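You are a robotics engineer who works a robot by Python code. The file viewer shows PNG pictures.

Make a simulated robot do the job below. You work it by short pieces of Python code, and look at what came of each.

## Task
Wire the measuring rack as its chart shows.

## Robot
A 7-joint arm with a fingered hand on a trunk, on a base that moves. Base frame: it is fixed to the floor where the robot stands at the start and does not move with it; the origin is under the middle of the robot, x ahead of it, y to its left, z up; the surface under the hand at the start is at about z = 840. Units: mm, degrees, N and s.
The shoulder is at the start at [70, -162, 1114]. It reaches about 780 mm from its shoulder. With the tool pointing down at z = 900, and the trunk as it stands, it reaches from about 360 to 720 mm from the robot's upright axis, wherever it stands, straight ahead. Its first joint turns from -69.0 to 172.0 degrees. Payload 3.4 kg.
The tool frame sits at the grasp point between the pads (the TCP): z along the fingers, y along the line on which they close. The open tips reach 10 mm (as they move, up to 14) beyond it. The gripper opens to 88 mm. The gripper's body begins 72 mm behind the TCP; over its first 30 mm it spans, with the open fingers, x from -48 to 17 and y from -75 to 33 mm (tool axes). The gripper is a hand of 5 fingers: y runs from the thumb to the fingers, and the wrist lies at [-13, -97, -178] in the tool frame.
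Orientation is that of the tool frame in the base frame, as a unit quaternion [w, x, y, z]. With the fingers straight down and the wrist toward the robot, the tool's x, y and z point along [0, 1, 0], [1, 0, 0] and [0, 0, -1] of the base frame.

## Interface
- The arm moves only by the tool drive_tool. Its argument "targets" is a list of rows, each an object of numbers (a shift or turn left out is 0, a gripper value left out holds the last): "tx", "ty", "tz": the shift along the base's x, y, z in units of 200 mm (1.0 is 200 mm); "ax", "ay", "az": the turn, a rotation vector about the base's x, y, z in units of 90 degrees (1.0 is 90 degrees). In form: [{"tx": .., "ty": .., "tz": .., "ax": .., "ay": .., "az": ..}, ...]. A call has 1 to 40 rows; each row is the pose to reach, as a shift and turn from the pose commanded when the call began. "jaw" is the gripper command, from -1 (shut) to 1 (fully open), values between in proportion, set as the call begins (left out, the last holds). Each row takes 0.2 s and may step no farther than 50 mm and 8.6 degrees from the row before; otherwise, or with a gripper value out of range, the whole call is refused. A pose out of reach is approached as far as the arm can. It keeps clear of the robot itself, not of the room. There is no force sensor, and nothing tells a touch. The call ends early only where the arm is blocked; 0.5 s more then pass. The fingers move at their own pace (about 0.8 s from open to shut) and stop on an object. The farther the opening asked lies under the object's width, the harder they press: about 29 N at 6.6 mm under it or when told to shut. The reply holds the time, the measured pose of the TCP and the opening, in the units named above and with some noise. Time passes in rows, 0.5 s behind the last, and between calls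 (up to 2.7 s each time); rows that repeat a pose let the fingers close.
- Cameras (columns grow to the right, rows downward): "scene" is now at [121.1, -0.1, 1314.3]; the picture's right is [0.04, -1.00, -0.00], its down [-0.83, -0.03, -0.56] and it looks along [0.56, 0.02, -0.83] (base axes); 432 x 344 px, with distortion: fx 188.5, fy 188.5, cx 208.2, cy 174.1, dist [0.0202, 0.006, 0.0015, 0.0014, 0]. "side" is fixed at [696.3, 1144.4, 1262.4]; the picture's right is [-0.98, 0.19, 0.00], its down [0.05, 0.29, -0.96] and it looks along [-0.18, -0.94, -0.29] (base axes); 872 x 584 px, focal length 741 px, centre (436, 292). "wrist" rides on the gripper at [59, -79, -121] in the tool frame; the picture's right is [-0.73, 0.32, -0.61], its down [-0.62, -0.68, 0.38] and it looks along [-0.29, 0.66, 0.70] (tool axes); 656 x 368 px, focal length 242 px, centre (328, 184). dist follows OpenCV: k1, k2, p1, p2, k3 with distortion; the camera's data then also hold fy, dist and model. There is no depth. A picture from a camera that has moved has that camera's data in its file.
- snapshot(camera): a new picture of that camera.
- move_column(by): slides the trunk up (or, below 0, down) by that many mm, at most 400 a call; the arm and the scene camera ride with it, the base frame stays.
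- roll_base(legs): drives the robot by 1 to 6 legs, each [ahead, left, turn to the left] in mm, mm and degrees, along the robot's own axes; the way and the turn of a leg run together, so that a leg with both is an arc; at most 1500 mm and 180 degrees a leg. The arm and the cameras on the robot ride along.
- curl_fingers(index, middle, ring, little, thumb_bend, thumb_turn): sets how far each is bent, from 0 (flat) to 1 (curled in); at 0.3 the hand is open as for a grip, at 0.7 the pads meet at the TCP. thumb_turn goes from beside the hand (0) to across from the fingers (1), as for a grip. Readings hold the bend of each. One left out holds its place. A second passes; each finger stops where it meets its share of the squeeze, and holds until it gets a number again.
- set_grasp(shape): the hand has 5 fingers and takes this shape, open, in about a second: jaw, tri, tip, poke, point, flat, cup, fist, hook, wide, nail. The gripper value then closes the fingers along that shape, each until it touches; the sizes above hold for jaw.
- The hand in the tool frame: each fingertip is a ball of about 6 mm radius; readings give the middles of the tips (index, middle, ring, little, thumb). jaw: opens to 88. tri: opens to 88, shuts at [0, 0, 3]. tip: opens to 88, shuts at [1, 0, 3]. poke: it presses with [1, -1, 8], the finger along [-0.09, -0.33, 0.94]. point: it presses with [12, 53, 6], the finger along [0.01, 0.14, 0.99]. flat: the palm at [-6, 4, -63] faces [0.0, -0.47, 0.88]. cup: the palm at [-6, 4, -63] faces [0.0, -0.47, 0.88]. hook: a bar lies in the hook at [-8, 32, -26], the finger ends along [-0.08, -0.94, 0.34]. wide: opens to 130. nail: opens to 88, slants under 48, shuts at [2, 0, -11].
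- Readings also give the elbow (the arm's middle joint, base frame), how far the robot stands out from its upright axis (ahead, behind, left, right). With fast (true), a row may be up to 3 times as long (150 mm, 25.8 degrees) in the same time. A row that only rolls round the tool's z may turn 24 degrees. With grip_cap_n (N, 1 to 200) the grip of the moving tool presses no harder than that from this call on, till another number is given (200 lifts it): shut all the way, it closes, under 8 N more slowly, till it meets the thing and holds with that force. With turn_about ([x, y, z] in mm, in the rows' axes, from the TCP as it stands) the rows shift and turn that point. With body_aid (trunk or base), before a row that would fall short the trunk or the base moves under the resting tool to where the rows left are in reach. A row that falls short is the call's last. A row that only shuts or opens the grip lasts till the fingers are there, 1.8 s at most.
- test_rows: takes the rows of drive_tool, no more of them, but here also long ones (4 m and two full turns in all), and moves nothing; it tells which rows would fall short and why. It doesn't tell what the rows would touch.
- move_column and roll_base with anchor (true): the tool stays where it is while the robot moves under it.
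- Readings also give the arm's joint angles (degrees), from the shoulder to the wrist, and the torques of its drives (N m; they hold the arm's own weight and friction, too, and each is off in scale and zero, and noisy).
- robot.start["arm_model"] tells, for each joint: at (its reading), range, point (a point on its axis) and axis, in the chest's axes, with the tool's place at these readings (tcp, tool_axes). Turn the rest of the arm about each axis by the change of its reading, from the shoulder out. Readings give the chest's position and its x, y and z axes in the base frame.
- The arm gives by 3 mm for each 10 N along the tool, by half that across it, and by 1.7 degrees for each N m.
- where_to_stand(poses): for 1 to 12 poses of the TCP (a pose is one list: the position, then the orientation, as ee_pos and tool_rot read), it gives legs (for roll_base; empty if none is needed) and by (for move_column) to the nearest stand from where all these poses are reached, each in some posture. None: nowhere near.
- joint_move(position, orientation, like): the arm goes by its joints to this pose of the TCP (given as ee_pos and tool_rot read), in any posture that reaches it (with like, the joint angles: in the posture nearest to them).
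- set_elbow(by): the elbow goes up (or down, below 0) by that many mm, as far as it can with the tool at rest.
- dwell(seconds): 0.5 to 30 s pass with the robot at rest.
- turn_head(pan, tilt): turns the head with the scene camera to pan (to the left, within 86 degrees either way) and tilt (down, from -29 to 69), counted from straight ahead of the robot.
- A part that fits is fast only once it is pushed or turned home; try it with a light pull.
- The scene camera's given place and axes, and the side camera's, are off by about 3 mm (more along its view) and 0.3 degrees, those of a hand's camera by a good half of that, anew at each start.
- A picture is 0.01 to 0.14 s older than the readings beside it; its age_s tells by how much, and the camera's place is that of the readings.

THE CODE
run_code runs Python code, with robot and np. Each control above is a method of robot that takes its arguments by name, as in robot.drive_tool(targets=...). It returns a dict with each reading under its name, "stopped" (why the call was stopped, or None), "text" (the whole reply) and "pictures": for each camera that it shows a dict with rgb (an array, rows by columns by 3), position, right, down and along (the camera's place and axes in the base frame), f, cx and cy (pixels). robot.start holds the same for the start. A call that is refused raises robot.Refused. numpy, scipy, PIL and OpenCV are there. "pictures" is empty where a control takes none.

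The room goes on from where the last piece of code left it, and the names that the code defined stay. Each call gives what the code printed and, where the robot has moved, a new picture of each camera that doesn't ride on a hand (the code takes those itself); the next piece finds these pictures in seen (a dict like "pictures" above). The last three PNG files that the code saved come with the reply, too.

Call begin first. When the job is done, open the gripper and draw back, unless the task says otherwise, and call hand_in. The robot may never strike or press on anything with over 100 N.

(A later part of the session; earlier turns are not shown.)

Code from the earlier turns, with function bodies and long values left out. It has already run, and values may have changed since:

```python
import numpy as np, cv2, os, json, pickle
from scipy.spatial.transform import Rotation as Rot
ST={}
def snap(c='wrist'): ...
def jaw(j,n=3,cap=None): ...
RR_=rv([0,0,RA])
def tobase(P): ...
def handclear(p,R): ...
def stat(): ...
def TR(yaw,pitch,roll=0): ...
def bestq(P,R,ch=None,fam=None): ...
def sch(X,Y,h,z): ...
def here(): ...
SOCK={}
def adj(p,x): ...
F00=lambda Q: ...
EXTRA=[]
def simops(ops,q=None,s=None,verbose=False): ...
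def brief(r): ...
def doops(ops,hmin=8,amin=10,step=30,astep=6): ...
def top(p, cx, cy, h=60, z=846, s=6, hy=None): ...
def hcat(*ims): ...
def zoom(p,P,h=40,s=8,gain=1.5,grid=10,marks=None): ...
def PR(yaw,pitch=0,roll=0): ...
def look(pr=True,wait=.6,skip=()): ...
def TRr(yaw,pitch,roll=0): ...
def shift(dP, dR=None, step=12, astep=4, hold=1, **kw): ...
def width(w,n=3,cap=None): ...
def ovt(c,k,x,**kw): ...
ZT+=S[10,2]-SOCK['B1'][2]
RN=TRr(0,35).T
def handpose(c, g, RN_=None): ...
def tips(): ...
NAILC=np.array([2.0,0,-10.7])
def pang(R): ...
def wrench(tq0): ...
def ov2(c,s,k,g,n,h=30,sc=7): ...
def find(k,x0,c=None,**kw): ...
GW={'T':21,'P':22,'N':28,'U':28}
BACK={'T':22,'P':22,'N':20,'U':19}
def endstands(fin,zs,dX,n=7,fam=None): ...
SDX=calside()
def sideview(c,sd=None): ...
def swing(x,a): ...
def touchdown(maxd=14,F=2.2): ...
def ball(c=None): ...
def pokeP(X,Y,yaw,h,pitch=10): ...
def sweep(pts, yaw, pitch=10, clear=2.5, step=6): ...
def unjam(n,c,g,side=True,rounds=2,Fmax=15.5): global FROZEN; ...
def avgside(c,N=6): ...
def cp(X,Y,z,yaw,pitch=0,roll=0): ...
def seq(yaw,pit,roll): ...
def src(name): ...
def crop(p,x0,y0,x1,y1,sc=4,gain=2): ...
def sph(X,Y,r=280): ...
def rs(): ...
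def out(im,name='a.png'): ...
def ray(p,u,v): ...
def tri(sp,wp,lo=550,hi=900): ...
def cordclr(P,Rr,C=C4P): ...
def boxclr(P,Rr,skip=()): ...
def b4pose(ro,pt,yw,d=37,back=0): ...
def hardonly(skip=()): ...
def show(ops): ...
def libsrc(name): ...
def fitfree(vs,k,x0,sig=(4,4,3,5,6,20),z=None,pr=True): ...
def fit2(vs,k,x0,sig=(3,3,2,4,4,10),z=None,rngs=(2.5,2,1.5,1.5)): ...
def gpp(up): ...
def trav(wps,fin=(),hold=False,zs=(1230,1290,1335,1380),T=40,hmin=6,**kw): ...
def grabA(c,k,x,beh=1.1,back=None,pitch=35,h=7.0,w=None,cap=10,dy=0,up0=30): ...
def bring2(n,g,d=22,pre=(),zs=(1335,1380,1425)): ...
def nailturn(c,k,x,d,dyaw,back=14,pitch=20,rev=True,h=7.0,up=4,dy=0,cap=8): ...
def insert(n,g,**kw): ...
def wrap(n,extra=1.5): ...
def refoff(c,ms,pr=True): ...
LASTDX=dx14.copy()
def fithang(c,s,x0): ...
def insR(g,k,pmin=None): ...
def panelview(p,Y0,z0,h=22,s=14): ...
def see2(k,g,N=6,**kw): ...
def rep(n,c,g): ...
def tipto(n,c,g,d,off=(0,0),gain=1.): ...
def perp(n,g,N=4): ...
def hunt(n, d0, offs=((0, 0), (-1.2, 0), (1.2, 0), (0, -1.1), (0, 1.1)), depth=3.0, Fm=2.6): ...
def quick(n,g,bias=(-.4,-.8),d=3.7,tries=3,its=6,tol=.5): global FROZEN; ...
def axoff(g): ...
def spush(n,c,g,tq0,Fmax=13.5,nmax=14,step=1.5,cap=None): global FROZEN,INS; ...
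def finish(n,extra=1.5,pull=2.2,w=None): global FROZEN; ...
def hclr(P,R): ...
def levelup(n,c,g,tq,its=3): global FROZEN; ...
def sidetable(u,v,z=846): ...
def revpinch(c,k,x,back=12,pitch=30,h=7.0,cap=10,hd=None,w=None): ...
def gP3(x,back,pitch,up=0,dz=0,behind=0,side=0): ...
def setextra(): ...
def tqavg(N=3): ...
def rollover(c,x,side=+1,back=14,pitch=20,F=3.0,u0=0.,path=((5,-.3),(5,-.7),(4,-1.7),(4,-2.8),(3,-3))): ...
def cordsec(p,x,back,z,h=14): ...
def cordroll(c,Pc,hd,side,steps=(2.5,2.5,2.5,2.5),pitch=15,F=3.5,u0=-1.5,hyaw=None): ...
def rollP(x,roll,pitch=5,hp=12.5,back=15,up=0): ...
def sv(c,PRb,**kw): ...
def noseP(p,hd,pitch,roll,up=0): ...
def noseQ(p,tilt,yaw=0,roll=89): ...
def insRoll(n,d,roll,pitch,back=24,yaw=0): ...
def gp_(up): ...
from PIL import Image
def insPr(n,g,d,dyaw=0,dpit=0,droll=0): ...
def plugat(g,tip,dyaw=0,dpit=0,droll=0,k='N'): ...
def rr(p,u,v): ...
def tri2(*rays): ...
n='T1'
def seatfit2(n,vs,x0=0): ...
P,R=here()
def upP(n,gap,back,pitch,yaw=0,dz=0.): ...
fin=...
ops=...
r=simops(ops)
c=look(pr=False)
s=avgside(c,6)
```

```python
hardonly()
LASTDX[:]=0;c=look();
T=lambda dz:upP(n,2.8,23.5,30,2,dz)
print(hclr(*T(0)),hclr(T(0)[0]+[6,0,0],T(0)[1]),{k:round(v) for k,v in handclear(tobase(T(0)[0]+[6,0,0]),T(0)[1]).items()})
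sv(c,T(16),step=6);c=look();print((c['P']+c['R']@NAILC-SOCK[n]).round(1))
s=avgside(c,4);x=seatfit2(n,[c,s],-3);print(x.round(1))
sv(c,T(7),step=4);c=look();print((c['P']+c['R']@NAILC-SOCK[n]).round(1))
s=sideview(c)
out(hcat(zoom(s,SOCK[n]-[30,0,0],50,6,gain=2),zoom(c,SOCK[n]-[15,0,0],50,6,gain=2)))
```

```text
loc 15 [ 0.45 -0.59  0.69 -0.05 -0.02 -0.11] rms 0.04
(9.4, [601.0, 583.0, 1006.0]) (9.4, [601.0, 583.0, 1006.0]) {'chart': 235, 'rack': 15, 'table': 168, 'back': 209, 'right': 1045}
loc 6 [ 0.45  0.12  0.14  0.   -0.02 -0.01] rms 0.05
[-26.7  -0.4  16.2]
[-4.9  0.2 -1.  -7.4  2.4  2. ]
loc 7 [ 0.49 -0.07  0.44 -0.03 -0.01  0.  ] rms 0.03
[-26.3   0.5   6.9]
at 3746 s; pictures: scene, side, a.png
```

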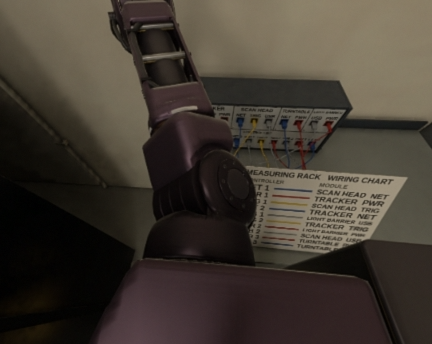

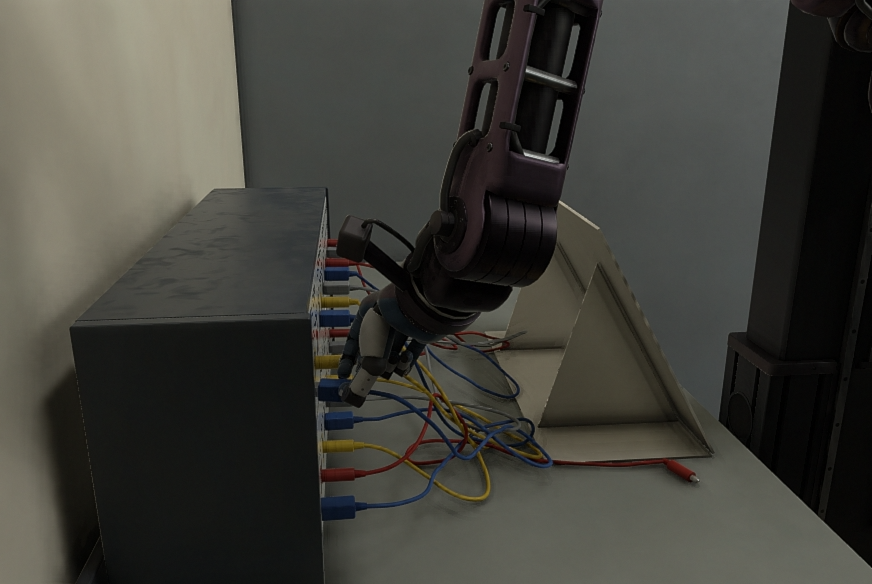

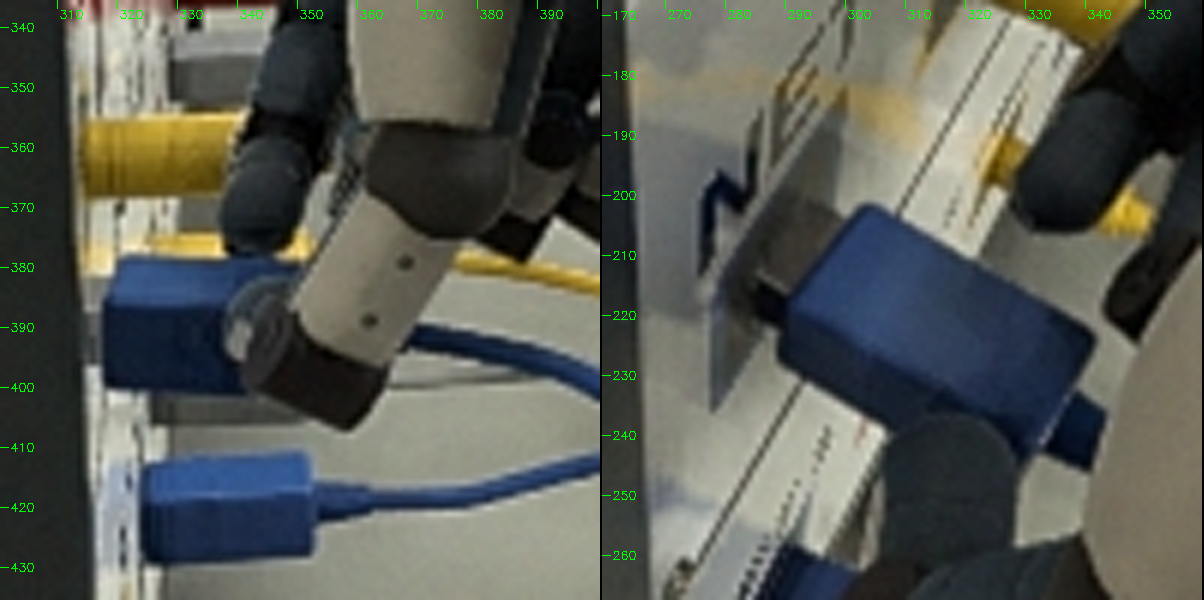

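```python
e=np.array([-27.5,1.5,-1.2])-(c['P']+c['R']@NAILC-SOCK[n]);shift(e,step=3)
FROZEN=True
try:
    c=look(pr=False);print((c['P']+c['R']@NAILC-SOCK[n]).round(1));tq=np.array(ST['joint torques'])
    jaw(-1,8,cap=5);print(tips(),wrench(tq).round(1));jaw(-1,3,cap=10);print(tips(),wrench(tq).round(1))
    c=look(pr=False)
    def ginit(c,n,gap,yaw,pit):
        Rl=RN.T@c['R'].T@PR(yaw,pit,0);a=Rot.from_matrix(Rl).as_euler('ZYX',degrees=True)
        return np.r_[c['R'].T@(SOCK[n]+[-gap,0,0]-c['P']),a[0],-a[1],a[2]]
    g=ginit(c,n,3.5,-3,2);c,s,g=see2('N',g,N=4,sp=2,spit=4,rngs=(3,2,1.5,1.5));rep(n,c,g);print(axoff(g))
finally: FROZEN=False
out(ov2(c,s,'N',g,'T1',h=45,sc=6))
```

```text
[-26.8   2.1  -0.6]
(13.7, [2.6, 10.4, -9.5], [2.1, -14.8, -12.0]) [ 0.9  0.6 -0. ]
(12.4, [2.6, 10.4, -9.5], [3.2, -14.3, -12.1]) [ 2.5  1.2 -0.4]
T1 tip [ 8.35 -0.82 -0.65] ang [-3.5  0.8  1.5] g [21.6  1.7  0.4 -5.7  6.1  2.1] loc 0 [ 0.49 -0.07  0.44 -0.03 -0.01  0.  ]
0.6
at 3751 s; pictures: scene, side, a.png
```

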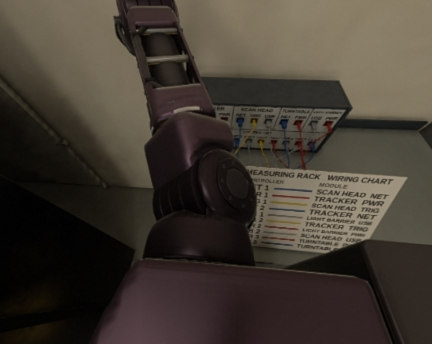

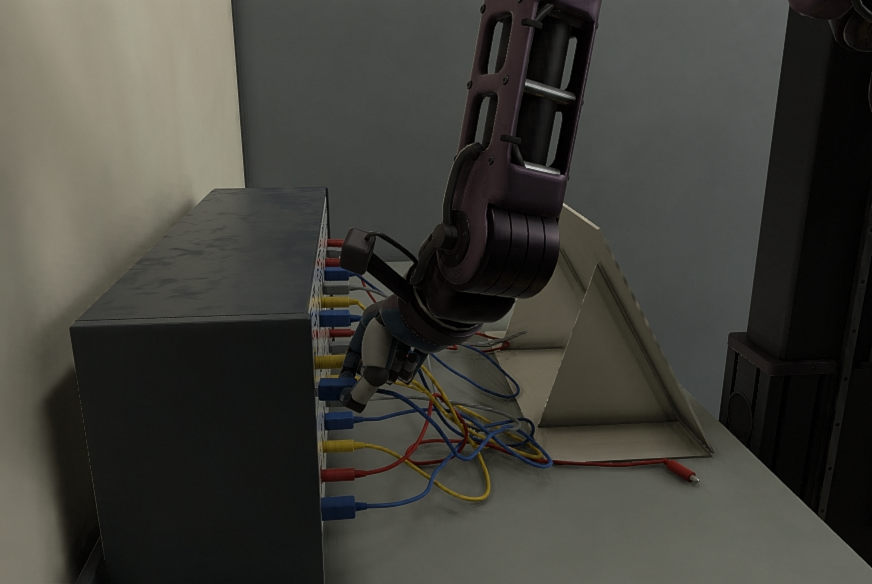

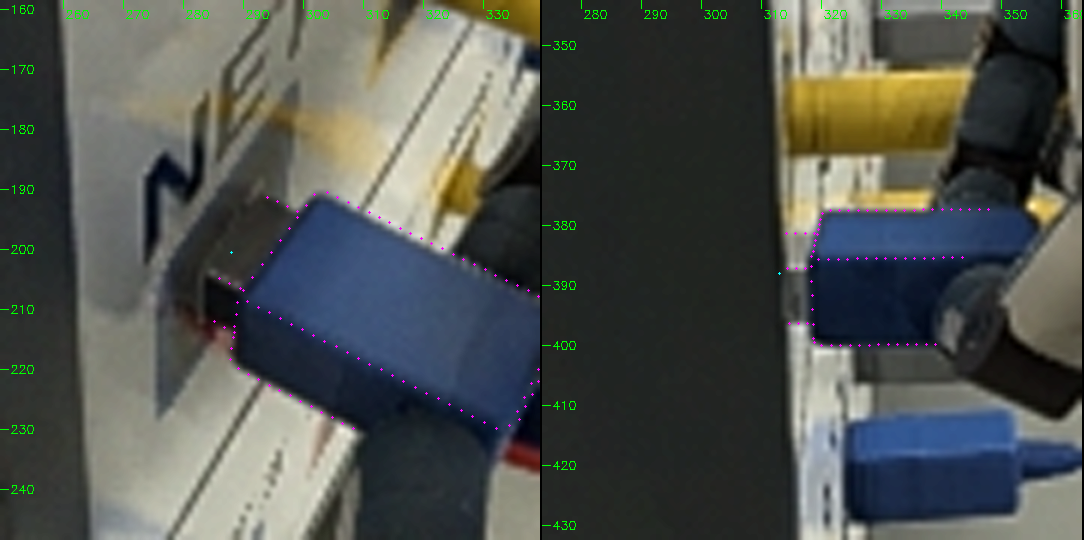

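```python
FROZEN=True
try:
    for i in range(2):
        shift([0,-1.2,0],step=2);c,s,g=see2('N',g,N=3,sp=1.3,spit=4,rngs=(3,2,1.5));rep(n,c,g);print(wrench(tq).round(1),tips())
        if pang(handpose(c,g)[1])[0]>-1.3: break
finally: FROZEN=False
jaw(-1,2,cap=17)
c,s,g,res=spush(n,c,g,tq,Fmax=16,nmax=9)
rep(n,c,g);print(tips())
out(ov2(c,s,'N',g,'T1',h=45,sc=6))
```

```text
T1 tip [8.5  1.06 0.29] ang [-1.9  1.1  0.5] g [21.6  1.1  0.2 -4.2  6.4  0.9] loc 0 [ 0.49 -0.07  0.44 -0.03 -0.01  0.  ]
[1.6 0.7 1. ] (12.2, [2.6, 10.4, -9.5], [1.7, -13.8, -11.9])
T1 tip [ 7.98 -1.54 -1.1 ] ang [-1.3 -0.3  0.8] g [21.3  0.9  0.9 -3.6  5.   1.2] loc 0 [ 0.49 -0.07  0.44 -0.03 -0.01  0.  ]
[ 1.2 -0.   0.9] (12.1, [2.6, 10.4, -9.5], [1.7, -13.8, -11.9])
8.1(5,-0,1 w11.1 o0.4) 8.3(8,-0,1 w11.2 o0.2) 8.8(9,-1,-1 w11.6 o0.6) 9.7(10,-0,1 w11.6 o1.0) 10.9(12,0,0 w11.5 o1.2) 11.9(10,-1,-0 w11.6 o0.9) 12.7(10,-0,1 w11.4 o1.8)
home
T1 tip [12.72 -1.34 -0.68] ang [0.3 0.3 3. ] g [18.7  0.8  0.3 -2.   5.7  3.3] loc 0 [ 0.49 -0.07  0.44 -0.03 -0.01  0.  ]
(11.4, [3.2, 9.8, -10.8], [2.9, -13.8, -10.9])
at 3762 s; pictures: scene, side, a.png
```

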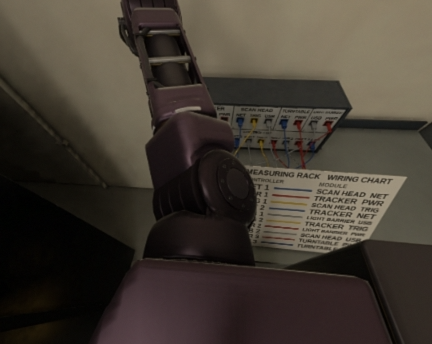

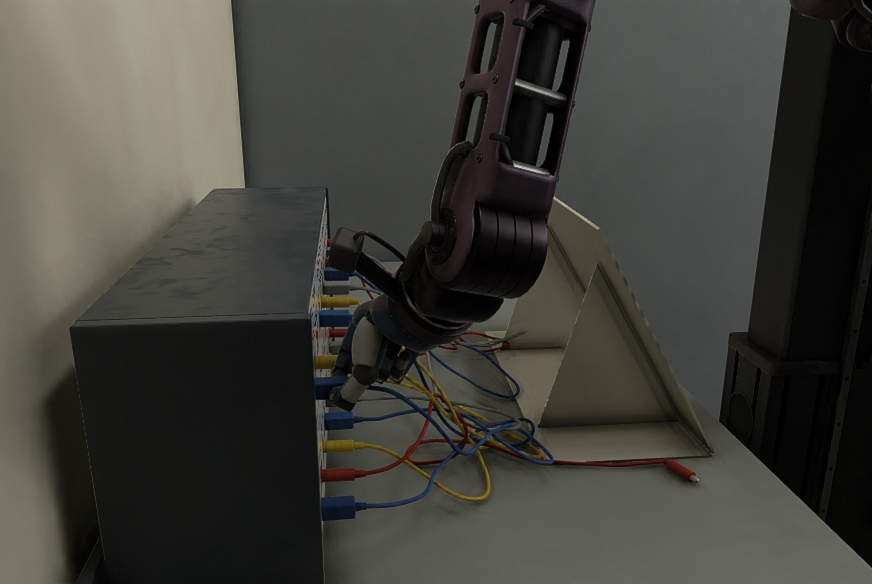

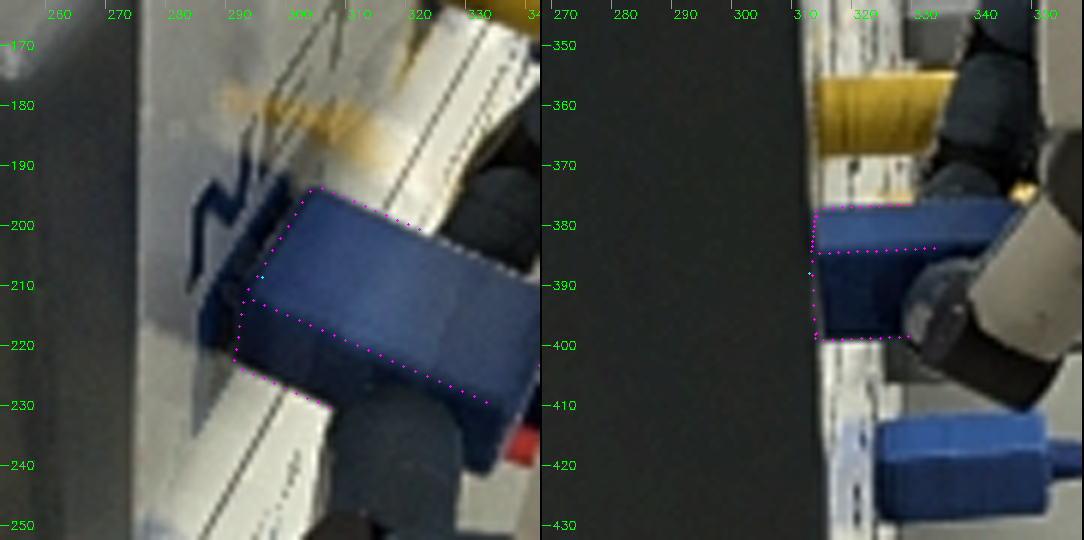

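```python
c,s=wrap(n,extra=2.0)
```

```text
pressed 11.9 pulled -3.5 after 2
T1 seated [-0.1  0.1  0.1 -0.2  0.7  0.1]
t 3773.7 P [ 574.9  599.8 1056.1] ypr [27.9 29.8 -0.1] q [ -29.  126.  -62.  125.   38.  -46. -127.] elb [ 424.  660. 1465.] w 24.4 stand [  -1.  503.   90. 1332.] clr ('chart', 141.6)
T1 side [ 0.3  0.  -0.1  0.7  1.5  2.9] both [-0.1  0.1  0.3 -0.3  1.4  0.2]
at 3774 s; pictures: scene, side, a.png
```

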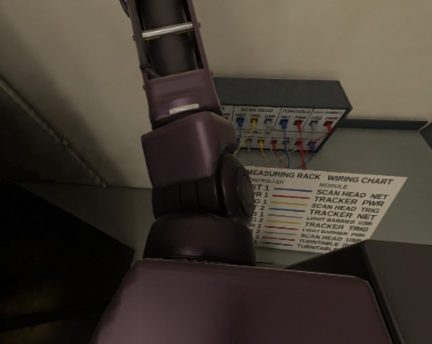

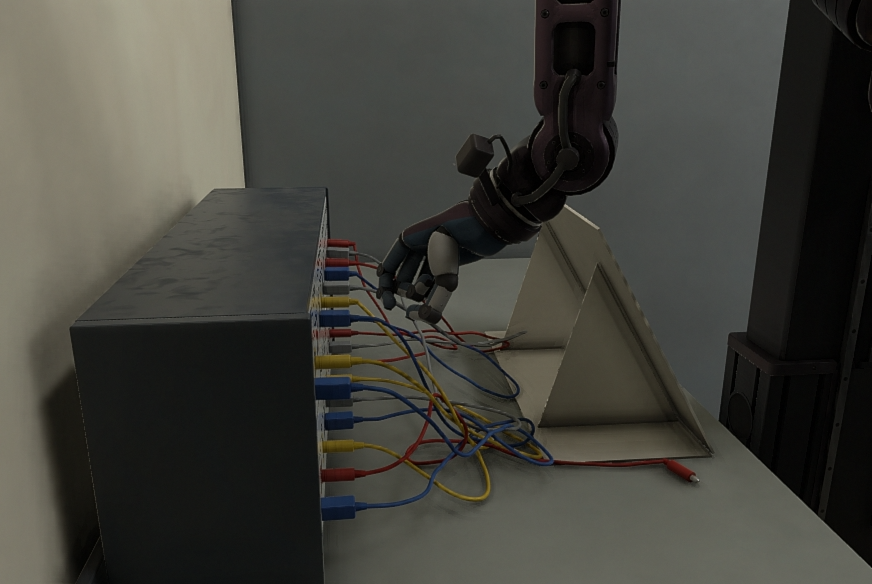

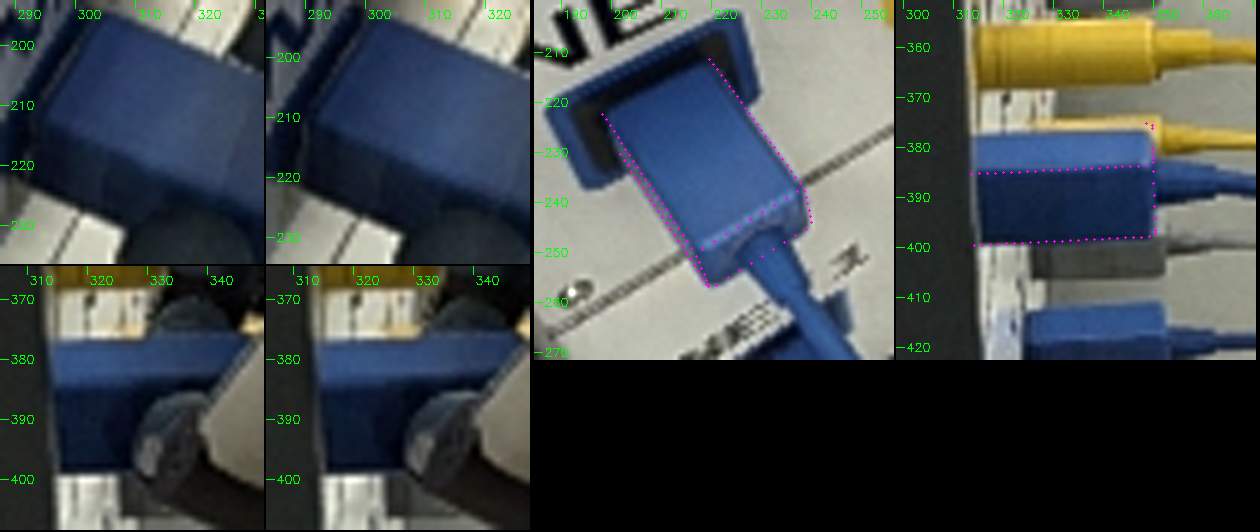

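```python
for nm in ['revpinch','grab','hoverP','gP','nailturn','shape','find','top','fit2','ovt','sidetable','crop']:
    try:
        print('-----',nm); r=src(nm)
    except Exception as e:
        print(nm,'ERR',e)
out(crop(s,380,380,740,520,3) if False else zoom(s,[400,540,860],190,3,gain=1.8))
```

```text
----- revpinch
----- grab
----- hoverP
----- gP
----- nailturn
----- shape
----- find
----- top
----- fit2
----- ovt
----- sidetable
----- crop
at 3774 s; pictures: a.png
```

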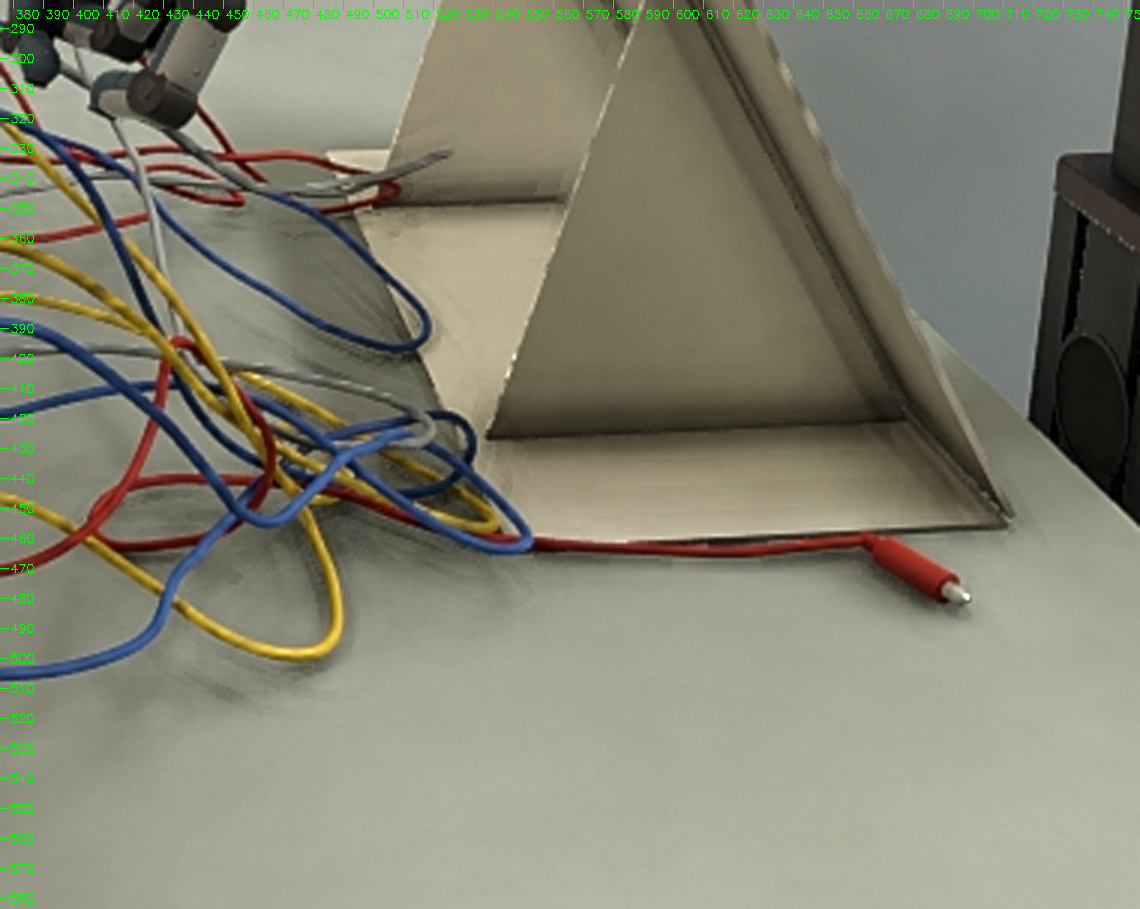

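```python
setextra();k='P'
print(sidetable(692,478,z=845).round(0),sidetable(668,463,z=845).round(0),GW,BACK)
def revP(x,u,hd,pitch=28,back=12,h=6.5):
    R=TRr(hd,pitch);gq=np.array([x[0],x[1],ZT+h+u])-PR(x[2])[:,0]*back;return gq-R@(NAILC+[0,-1,0]),RR_@R
xr=[270,550,118]
for hd in(-62,):
  for pit in(22,28,34):
    P,R=revP(xr,0,hd,pit);print(pit,{k_:round(v) for k_,v in handclear(tobase(P),R).items()})
    fin=[revP(xr,30,hd,pit),revP(xr,0,hd,pit)]
    print(endstands(fin,(1230,1290,1335,1380,1425),(0,-50,-110),6))
```

```text
[265. 545. 845.] [277. 513. 845.] {'T': 21, 'P': 21, 'N': 26, 'U': 26} {'T': 22, 'P': 22, 'N': 21, 'U': 20}
22 {'chart': 28, 'rack': 265, 'table': 5, 'back': 443, 'right': 961}
[(np.float64(31.51234787939365), 25, 437, 1335), (np.float64(31.454318787273014), -35, 577, 1335), (np.float64(31.420985453939682), -45, 507, 1335), (np.float64(31.170985453939682), 5, 507, 1380), (np.float64(30.98765212060635), -55, 647, 1335), (np.float64(30.720985453939683), -95, 612, 1335)]
28 {'chart': 30, 'rack': 272, 'table': 1, 'back': 449, 'right': 962}
[(np.float64(31.505681212726984), 25, 436, 1335), (np.float64(31.46098545393968), -35, 576, 1335), (np.float64(31.42765212060635), -45, 506, 1335), (np.float64(31.17765212060635), 5, 506, 1380), (np.float64(30.994318787273016), -55, 646, 1335), (np.float64(30.739014546060318), 25, 366, 1335)]
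34 {'chart': 31, 'rack': 278, 'table': -4, 'back': 455, 'right': 964}
[(np.float64(31.934318787273014), 5, 505, 1335), (np.float64(31.499014546060316), 25, 435, 1335), (np.float64(31.46765212060635), -35, 575, 1335), (np.float64(31.23234787939365), -25, 470, 1335), (np.float64(31.20098545393968), -65, 540, 1335), (np.float64(31.00098545393968), -55, 645, 1335)]
at 3774 s; pictures: none, as the robot has not moved
```

```python
def seqR(hd2,pos=(425,700)):
    return [revP(xr,30,-62,25),revP(xr,0,-62,25),revP(xr,10,-62,25),revP([330,640,110],12,-70,25),revP([pos[0],pos[1],hd2+180],10,hd2,25),revP([pos[0],pos[1],hd2+180],0,hd2,25)]
for st in [(-35,576,1335),(-45,506,1335),(0,503,1335),(-55,646,1335),(-35,576,1290),(0,503,1290),(-35,576,1230),(-65,700,1290),(-65,700,1335)]:
    ch=sch(st[0],st[1],90,st[2]);row=[]
    for hd2 in(-75,-90,-105):
        sq=seqR(hd2);sc,q=bestq(*sq[0],ch,fam=F00)
        if q is None: row.append(None);continue
        r=simops([('go',*sq)],q=q,s=[st[0],st[1],90,st[2]]);row.append((hd2,r['ok'],r['mm'],r['arm'],r['q'].astype(int).tolist()))
    print(st,row)
```

```text
(-35, 576, 1335) [(-75, True, 12, 106, [28, 71, -98, 56, 133, -69, -137]), (-90, True, 11, 106, [24, 70, -97, 51, 147, -70, -137]), (-105, True, 4, 79, [19, 70, -96, 47, 160, -70, -135])]
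(-45, 506, 1335) [(-75, True, 1, 93, [39, 59, -106, 36, 138, -80, -141]), (-90, False, 1, 93, [40, 58, -123, 31, 163, -80, -140]), (-105, False, 1, 80, [33, 63, -107, 33, 163, -80, -131])]
(0, 503, 1335) [(-75, True, 8, 97, [38, 65, -99, 55, 129, -73, -128]), (-90, True, 10, 97, [34, 66, -97, 52, 141, -71, -125]), (-105, True, 12, 79, [29, 68, -95, 52, 152, -68, -122])]
(-55, 646, 1335) [(-75, True, 12, 106, [-2, 73, -67, 57, 126, -69, -142]), (-90, True, 10, 106, [-4, 71, -67, 49, 140, -71, -142]), (-105, True, 7, 79, [-8, 70, -66, 42, 153, -74, -140])]
(-35, 576, 1290) [(-75, True, 13, 106, [41, 79, -109, 70, 132, -68, -133]), (-90, True, 14, 106, [39, 80, -111, 65, 146, -67, -133]), (-105, True, 3, 79, [35, 80, -112, 62, 161, -66, -133])]
(0, 503, 1290) [(-75, True, 9, 91, [50, 73, -110, 69, 129, -71, -123]), (-90, True, 12, 91, [47, 75, -109, 66, 141, -69, -121]), (-105, True, 11, 79, [44, 77, -109, 66, 153, -65, -118])]
(-35, 576, 1230) [(-75, True, 8, 106, [-39, 91, -20, 82, 125, -73, -126]), (-90, True, 12, 106, [-34, 92, -31, 78, 141, -69, -126]), (-105, True, 4, 79, [-31, 93, -41, 76, 157, -66, -127])]
(-65, 700, 1290) [(-75, True, 19, 106, [20, 84, -108, 69, 144, -57, -153]), (-90, True, 1, 106, [17, 82, -111, 61, 163, -63, -156]), (-105, True, 1, 79, [-37, 78, -45, 54, 157, -71, -146])]
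(-65, 700, 1335) [(-75, True, 14, 106, [-19, 73, -54, 55, 126, -67, -148]), (-90, True, 9, 106, [-20, 70, -53, 46, 138, -72, -148]), (-105, True, 3, 79, [-20, 66, -52, 36, 149, -78, -146])]
at 3774 s; pictures: none, as the robot has not moved
```

```python
ops1=[('go',([540,590,1080],TR(15,32))),('anchor',-35,576),('go',([470,560,1010],TR(10,25)))]
ops2=[('go',([450,600,1010],TR(0,28)),([380,620,990],TR(-25,28)),([300,590,940],TR(-55,27)),revP(xr,42,-62,25))]
print(brief(simops(ops1+ops2,verbose=True)))
```

```text
go True [ 540.  590. 1080.] [ -29.  131.  -58.  132.   53.  -48. -124.] 12 149 72
   anchor True [ 540.  590. 1080.] [ -22.  127.  -78.  127.   35.  -41. -118.] 12 149 72
   go True [ 470.  560. 1010.] [ -23.  113.  -75.  130.   36.  -50. -115.] 12 110 62
   go True [276. 537. 877.] [-25.  83. -60. 115.  85. -42. -96.] 12 105 26
{'ok': True, 'mm': 12, 'arm': 105, 'hand': 26, 'leg': 54, 'q': array([-25.,  83., -60., 115.,  85., -42., -96.]), 'me': 29, 's': array([ -35.,  576.,   90., 1332.])}
at 3774 s; pictures: none, as the robot has not moved
```

```python
doops(ops1);stat();LASTDX[:]=0;c=look()
Image.fromarray(np.clip(c['rgb']*1.6,0,255).astype(np.uint8)).resize((1312,736),Image.LANCZOS).save('/tmp/a1.png')
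```

```text
t 3779.1 P [ 469.1  559.8 1008.9] ypr [10.  25.1  0.1] q [ -25.  114.  -74.  131.   35.  -50. -113.] elb [ 419.  692. 1417.] w 24.4 stand [ -34.  575.   90. 1331.] clr ('chart', 109.7)
loc 158 [ 1.31  0.32  0.05 -0.06  0.08  0.04] rms 0.11
at 3780 s; pictures: scene, side, a1.png
```

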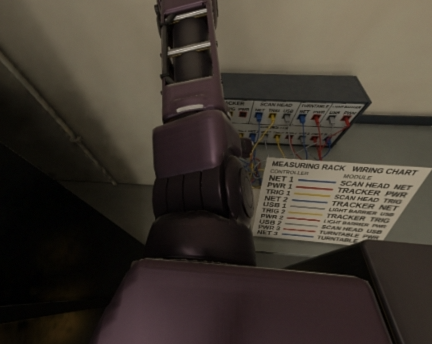

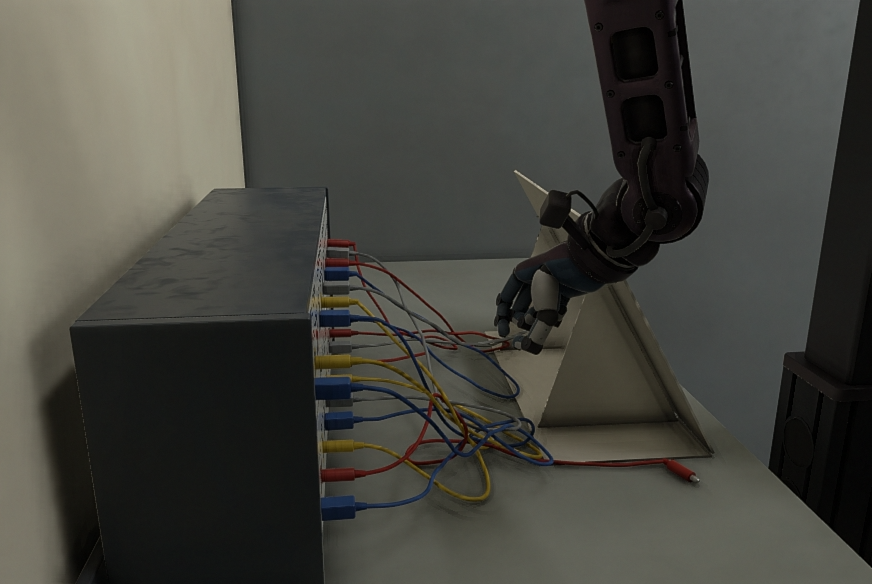

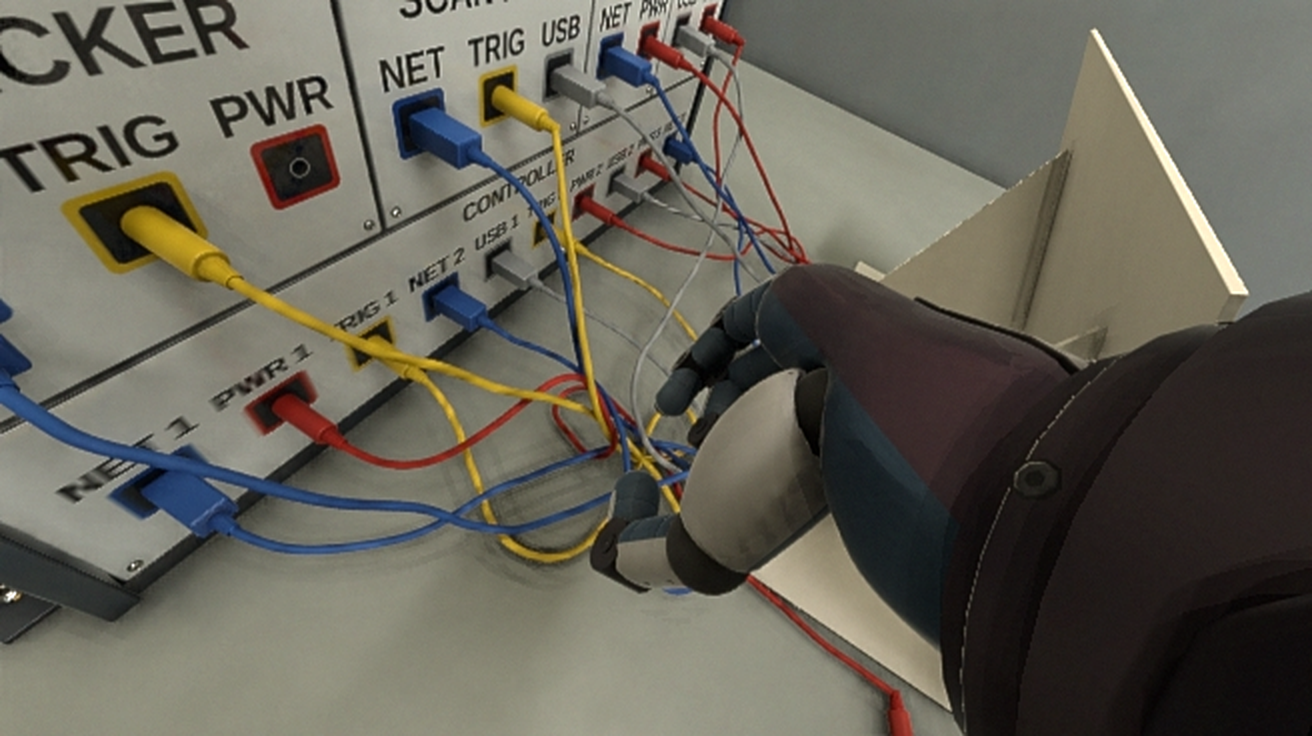

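```python
ops=[('go',([440,560,990],TR(0,28)),([400,540,930],TR(-15,25)))];print(brief(simops(ops)))
doops(ops);stat();c=look()
Image.fromarray(np.clip(c['rgb']*1.6,0,255).astype(np.uint8)).resize((1312,736),Image.LANCZOS).save('/tmp/a1.png')
out(zoom(c,[490,490,860],110,5,gain=1.8))
```

```text
{'ok': True, 'mm': 13, 'arm': 115, 'hand': 45, 'leg': 999, 'q': array([ -23.,   96.,  -66.,  122.,   56.,  -55., -110.]), 'me': 22, 's': array([ -34.,  575.,   90., 1331.])}
t 3781.3 P [400.3 541.2 931.3] ypr [-15.3  24.8  -0.1] q [ -24.   96.  -66.  123.   56.  -55. -109.] elb [ 432.  658. 1335.] w 24.4 stand [ -34.  575.   90. 1331.] clr ('chart', 114.3)
loc 27 [ 0.25  0.38 -0.06 -0.01  0.03  0.08] rms 0.09
at 3782 s; pictures: scene, side, a1.png, a.png
```

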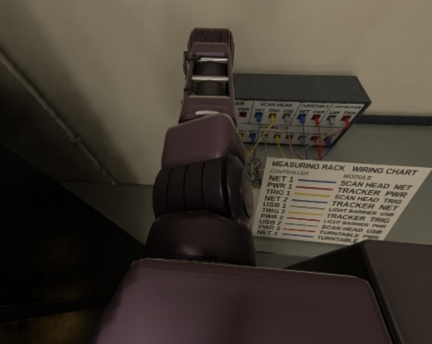

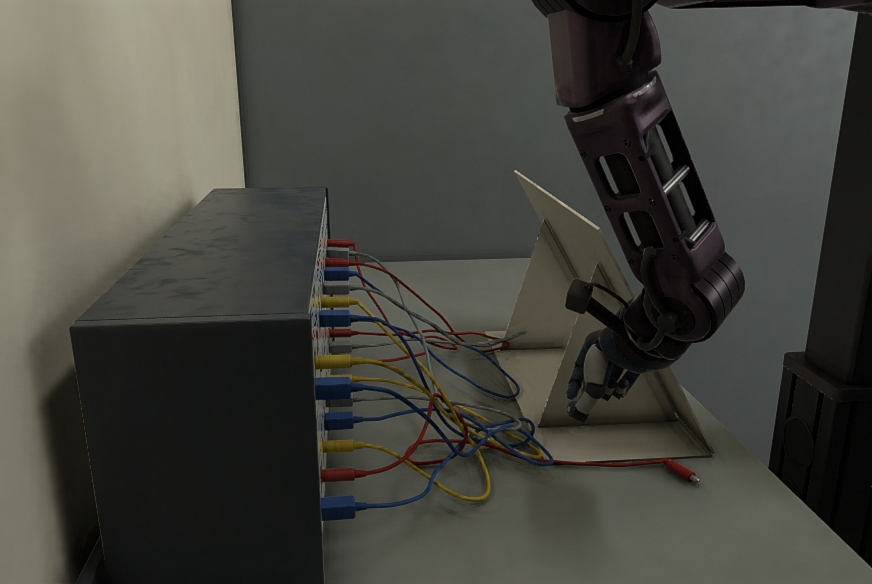

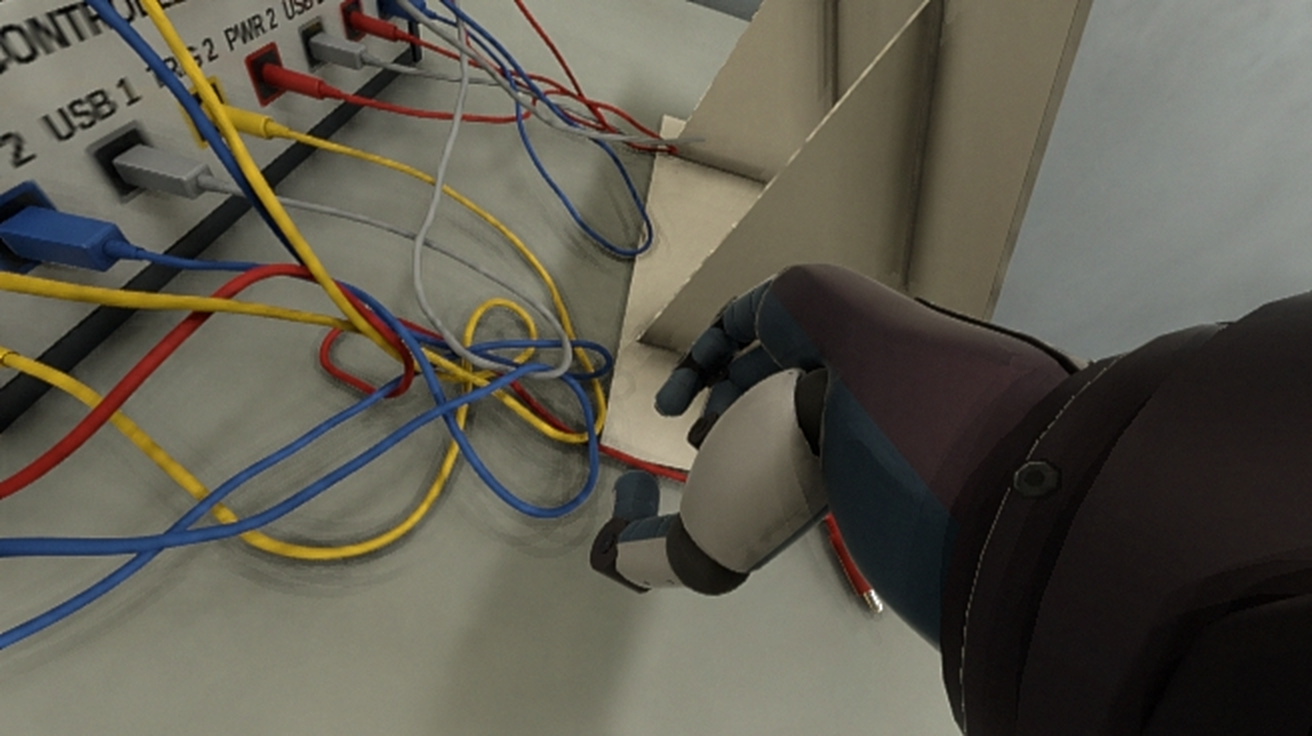

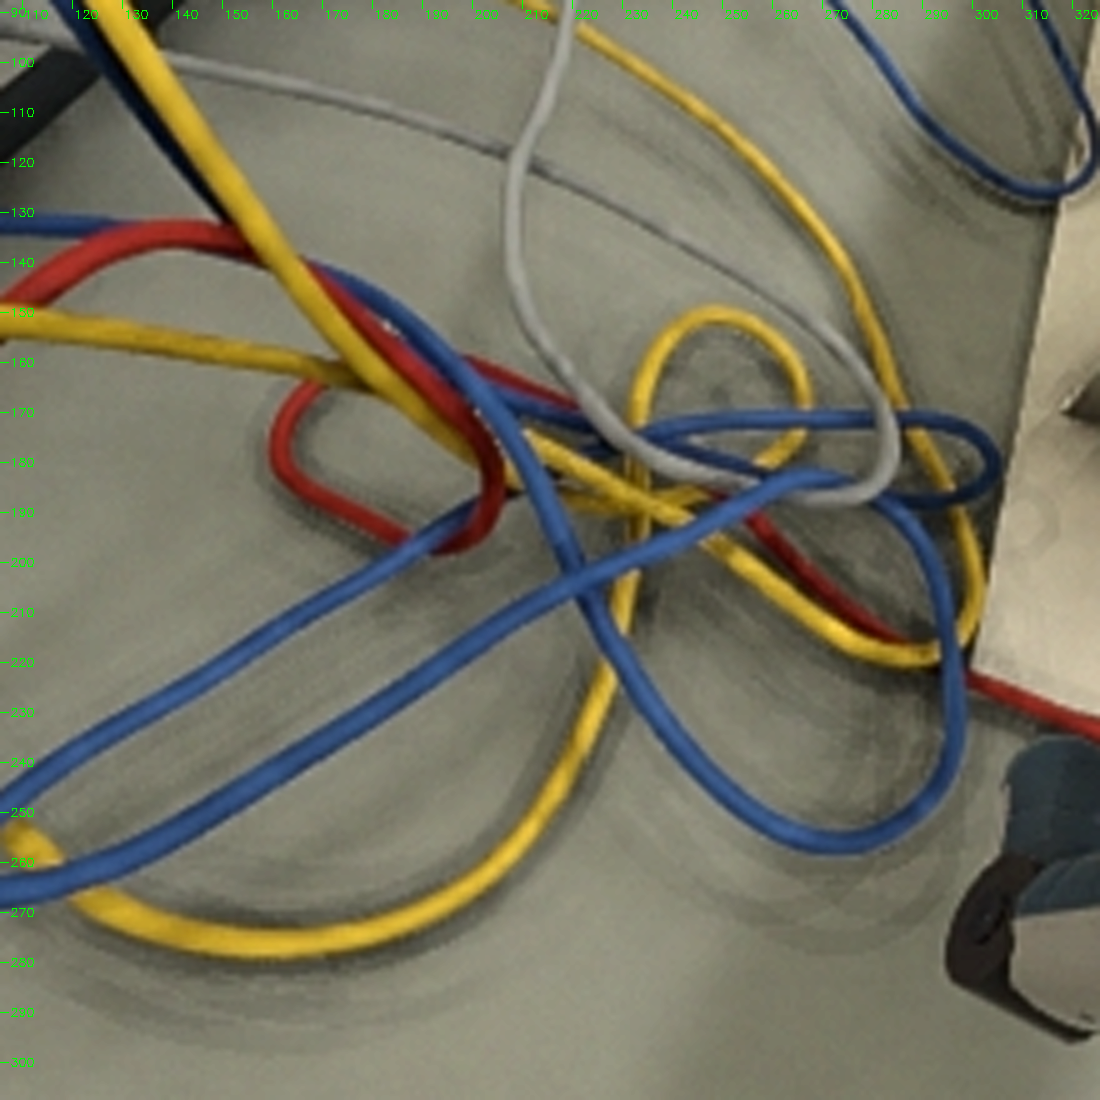

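```python
xr=[265,545,112]
ops=[('go',([370,590,935],TR(-30,25)),([300,575,915],TR(-58,25)),revP([xr[0]-8,xr[1]+14,xr[2]],40,-66,25))];print(brief(simops(ops)))
doops(ops);stat();c=look()
c,x=find('P',xr,c)
out(hcat(ovt(c,'P',x,h=40,s=6,gain=2),top(c,275,530,h=60,z=845,s=4)))
```

```text
{'ok': True, 'mm': 20, 'arm': 107, 'hand': 39, 'leg': 999, 'q': array([-21.,  82., -63., 115.,  87., -41., -93.]), 'me': 29, 's': array([ -34.,  575.,   90., 1331.])}
t 3785.1 P [262.2 543.7 876.6] ypr [-65.8  25.3  -0.1] q [-21.  83. -63. 116.  86. -41. -92.] elb [ 429.  635. 1265.] w 24.4 stand [ -35.  575.   90. 1331.] clr ('chart', 105.1)
loc 0 [0. 0. 0. 0. 0. 0.] rms 0
found [263.1 543.1 844.8 113.1   0.    0. ] score 0.71
at 3786 s; pictures: scene, side, a.png
```

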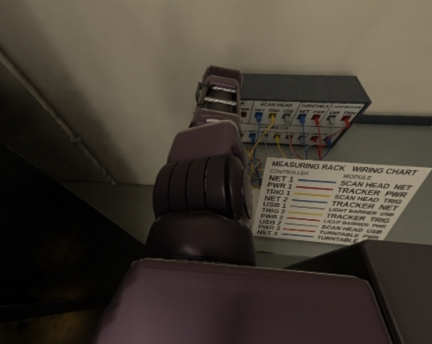

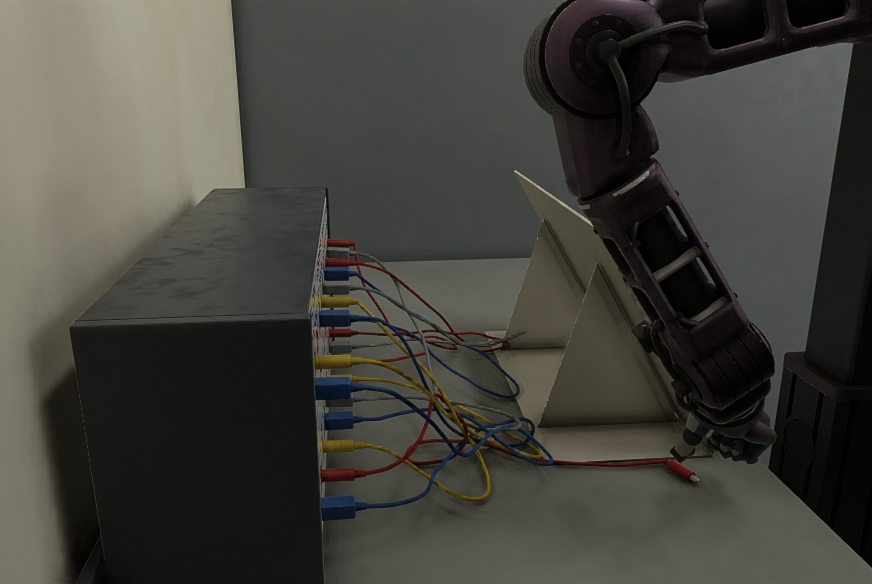

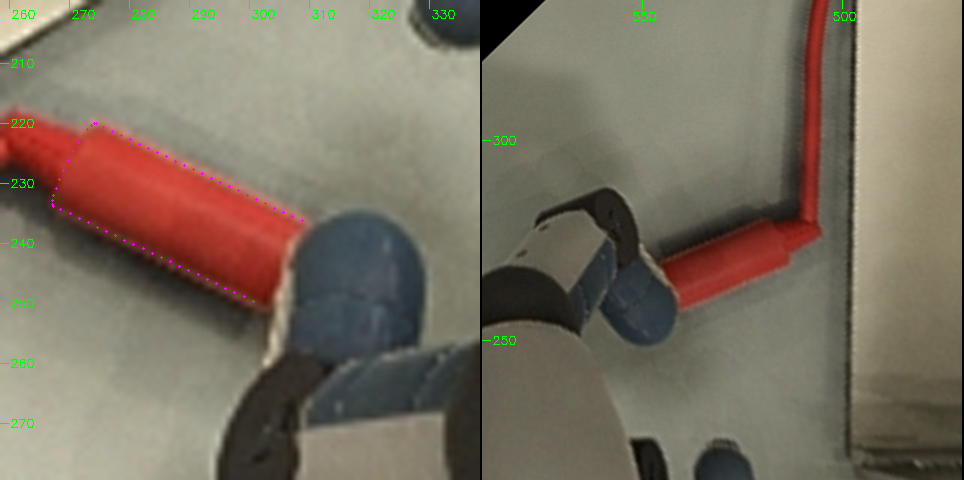

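```python
c0=revpinch(c,'P',x,back=13,pitch=25,h=6.6,cap=9)
c=look(pr=False)
out(hcat(crop(c0,240,160,380,300,4,2),crop(c,240,160,380,300,4,2)))
```

```text
down err [-0.4  1.5  0.5] F [-0.3 -0.5 -1.7]
(6.8, [3.1, 8.1, -10.8], [2.2, -12.0, -12.4])
at 3795 s; pictures: scene, side, a.png
```

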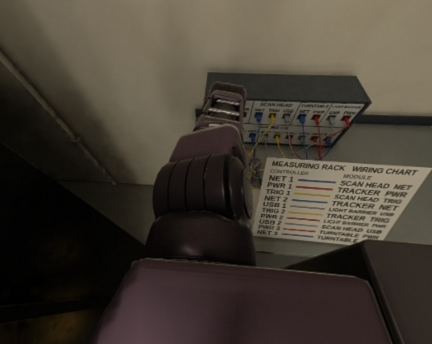

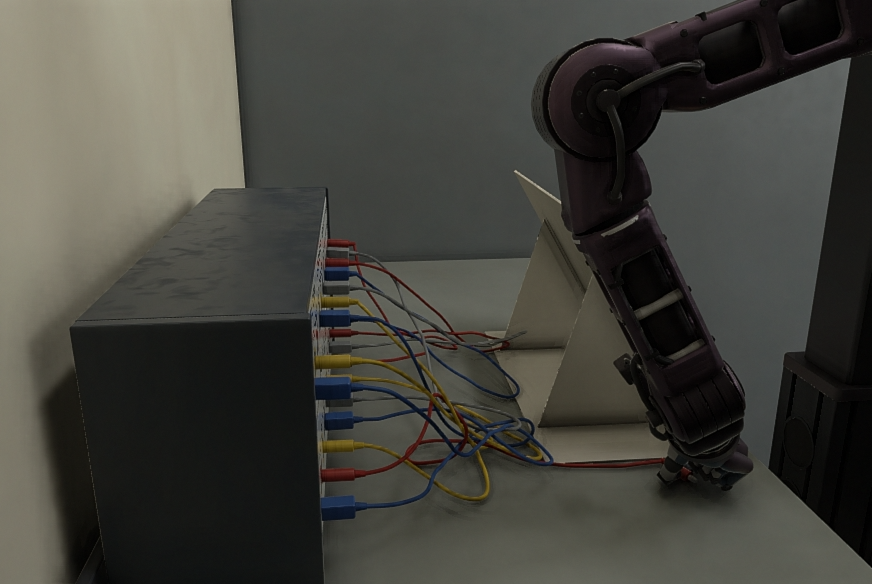

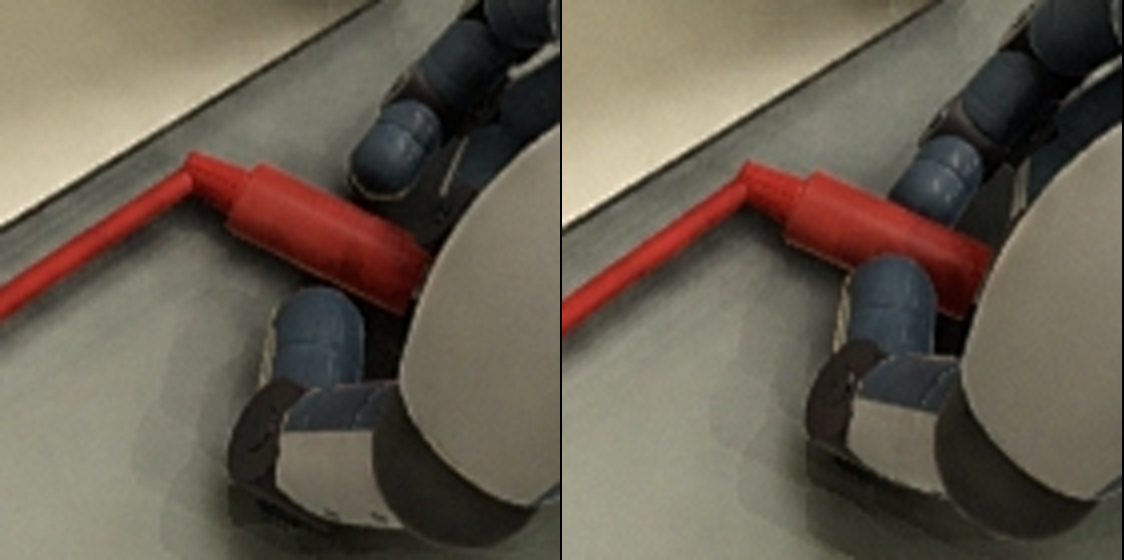

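```python
shift([0,0,10],step=5);print(tips())
for xy in ([290,600,108],[345,662,100]):
    doops([('go',revP(xy,11,xy[2]-180,25,back=13))],step=12,astep=3,hmin=3);print(tips())
    if tips()[0]<3: break
stat();c=look(pr=False)
Image.fromarray(np.clip(c['rgb']*1.6,0,255).astype(np.uint8)).resize((1312,736),Image.LANCZOS).save('/tmp/a1.png')
```

```text
(6.2, [3.5, 8.0, -9.8], [2.2, -12.0, -12.4])
(6.2, [3.5, 8.0, -9.8], [2.2, -12.0, -12.4])
(6.1, [2.9, 6.8, -9.0], [2.2, -12.0, -12.4])
t 3799.8 P [345.7 648.  847.3] ypr [-80.2  25.1  -0. ] q [ -12.   78.  -52.   87.  117.  -59. -114.] elb [ 419.  643. 1240.] w 6.1 stand [ -34.  575.   90. 1331.] clr ('table', 118.5)
at 3800 s; pictures: scene, side, a1.png
```

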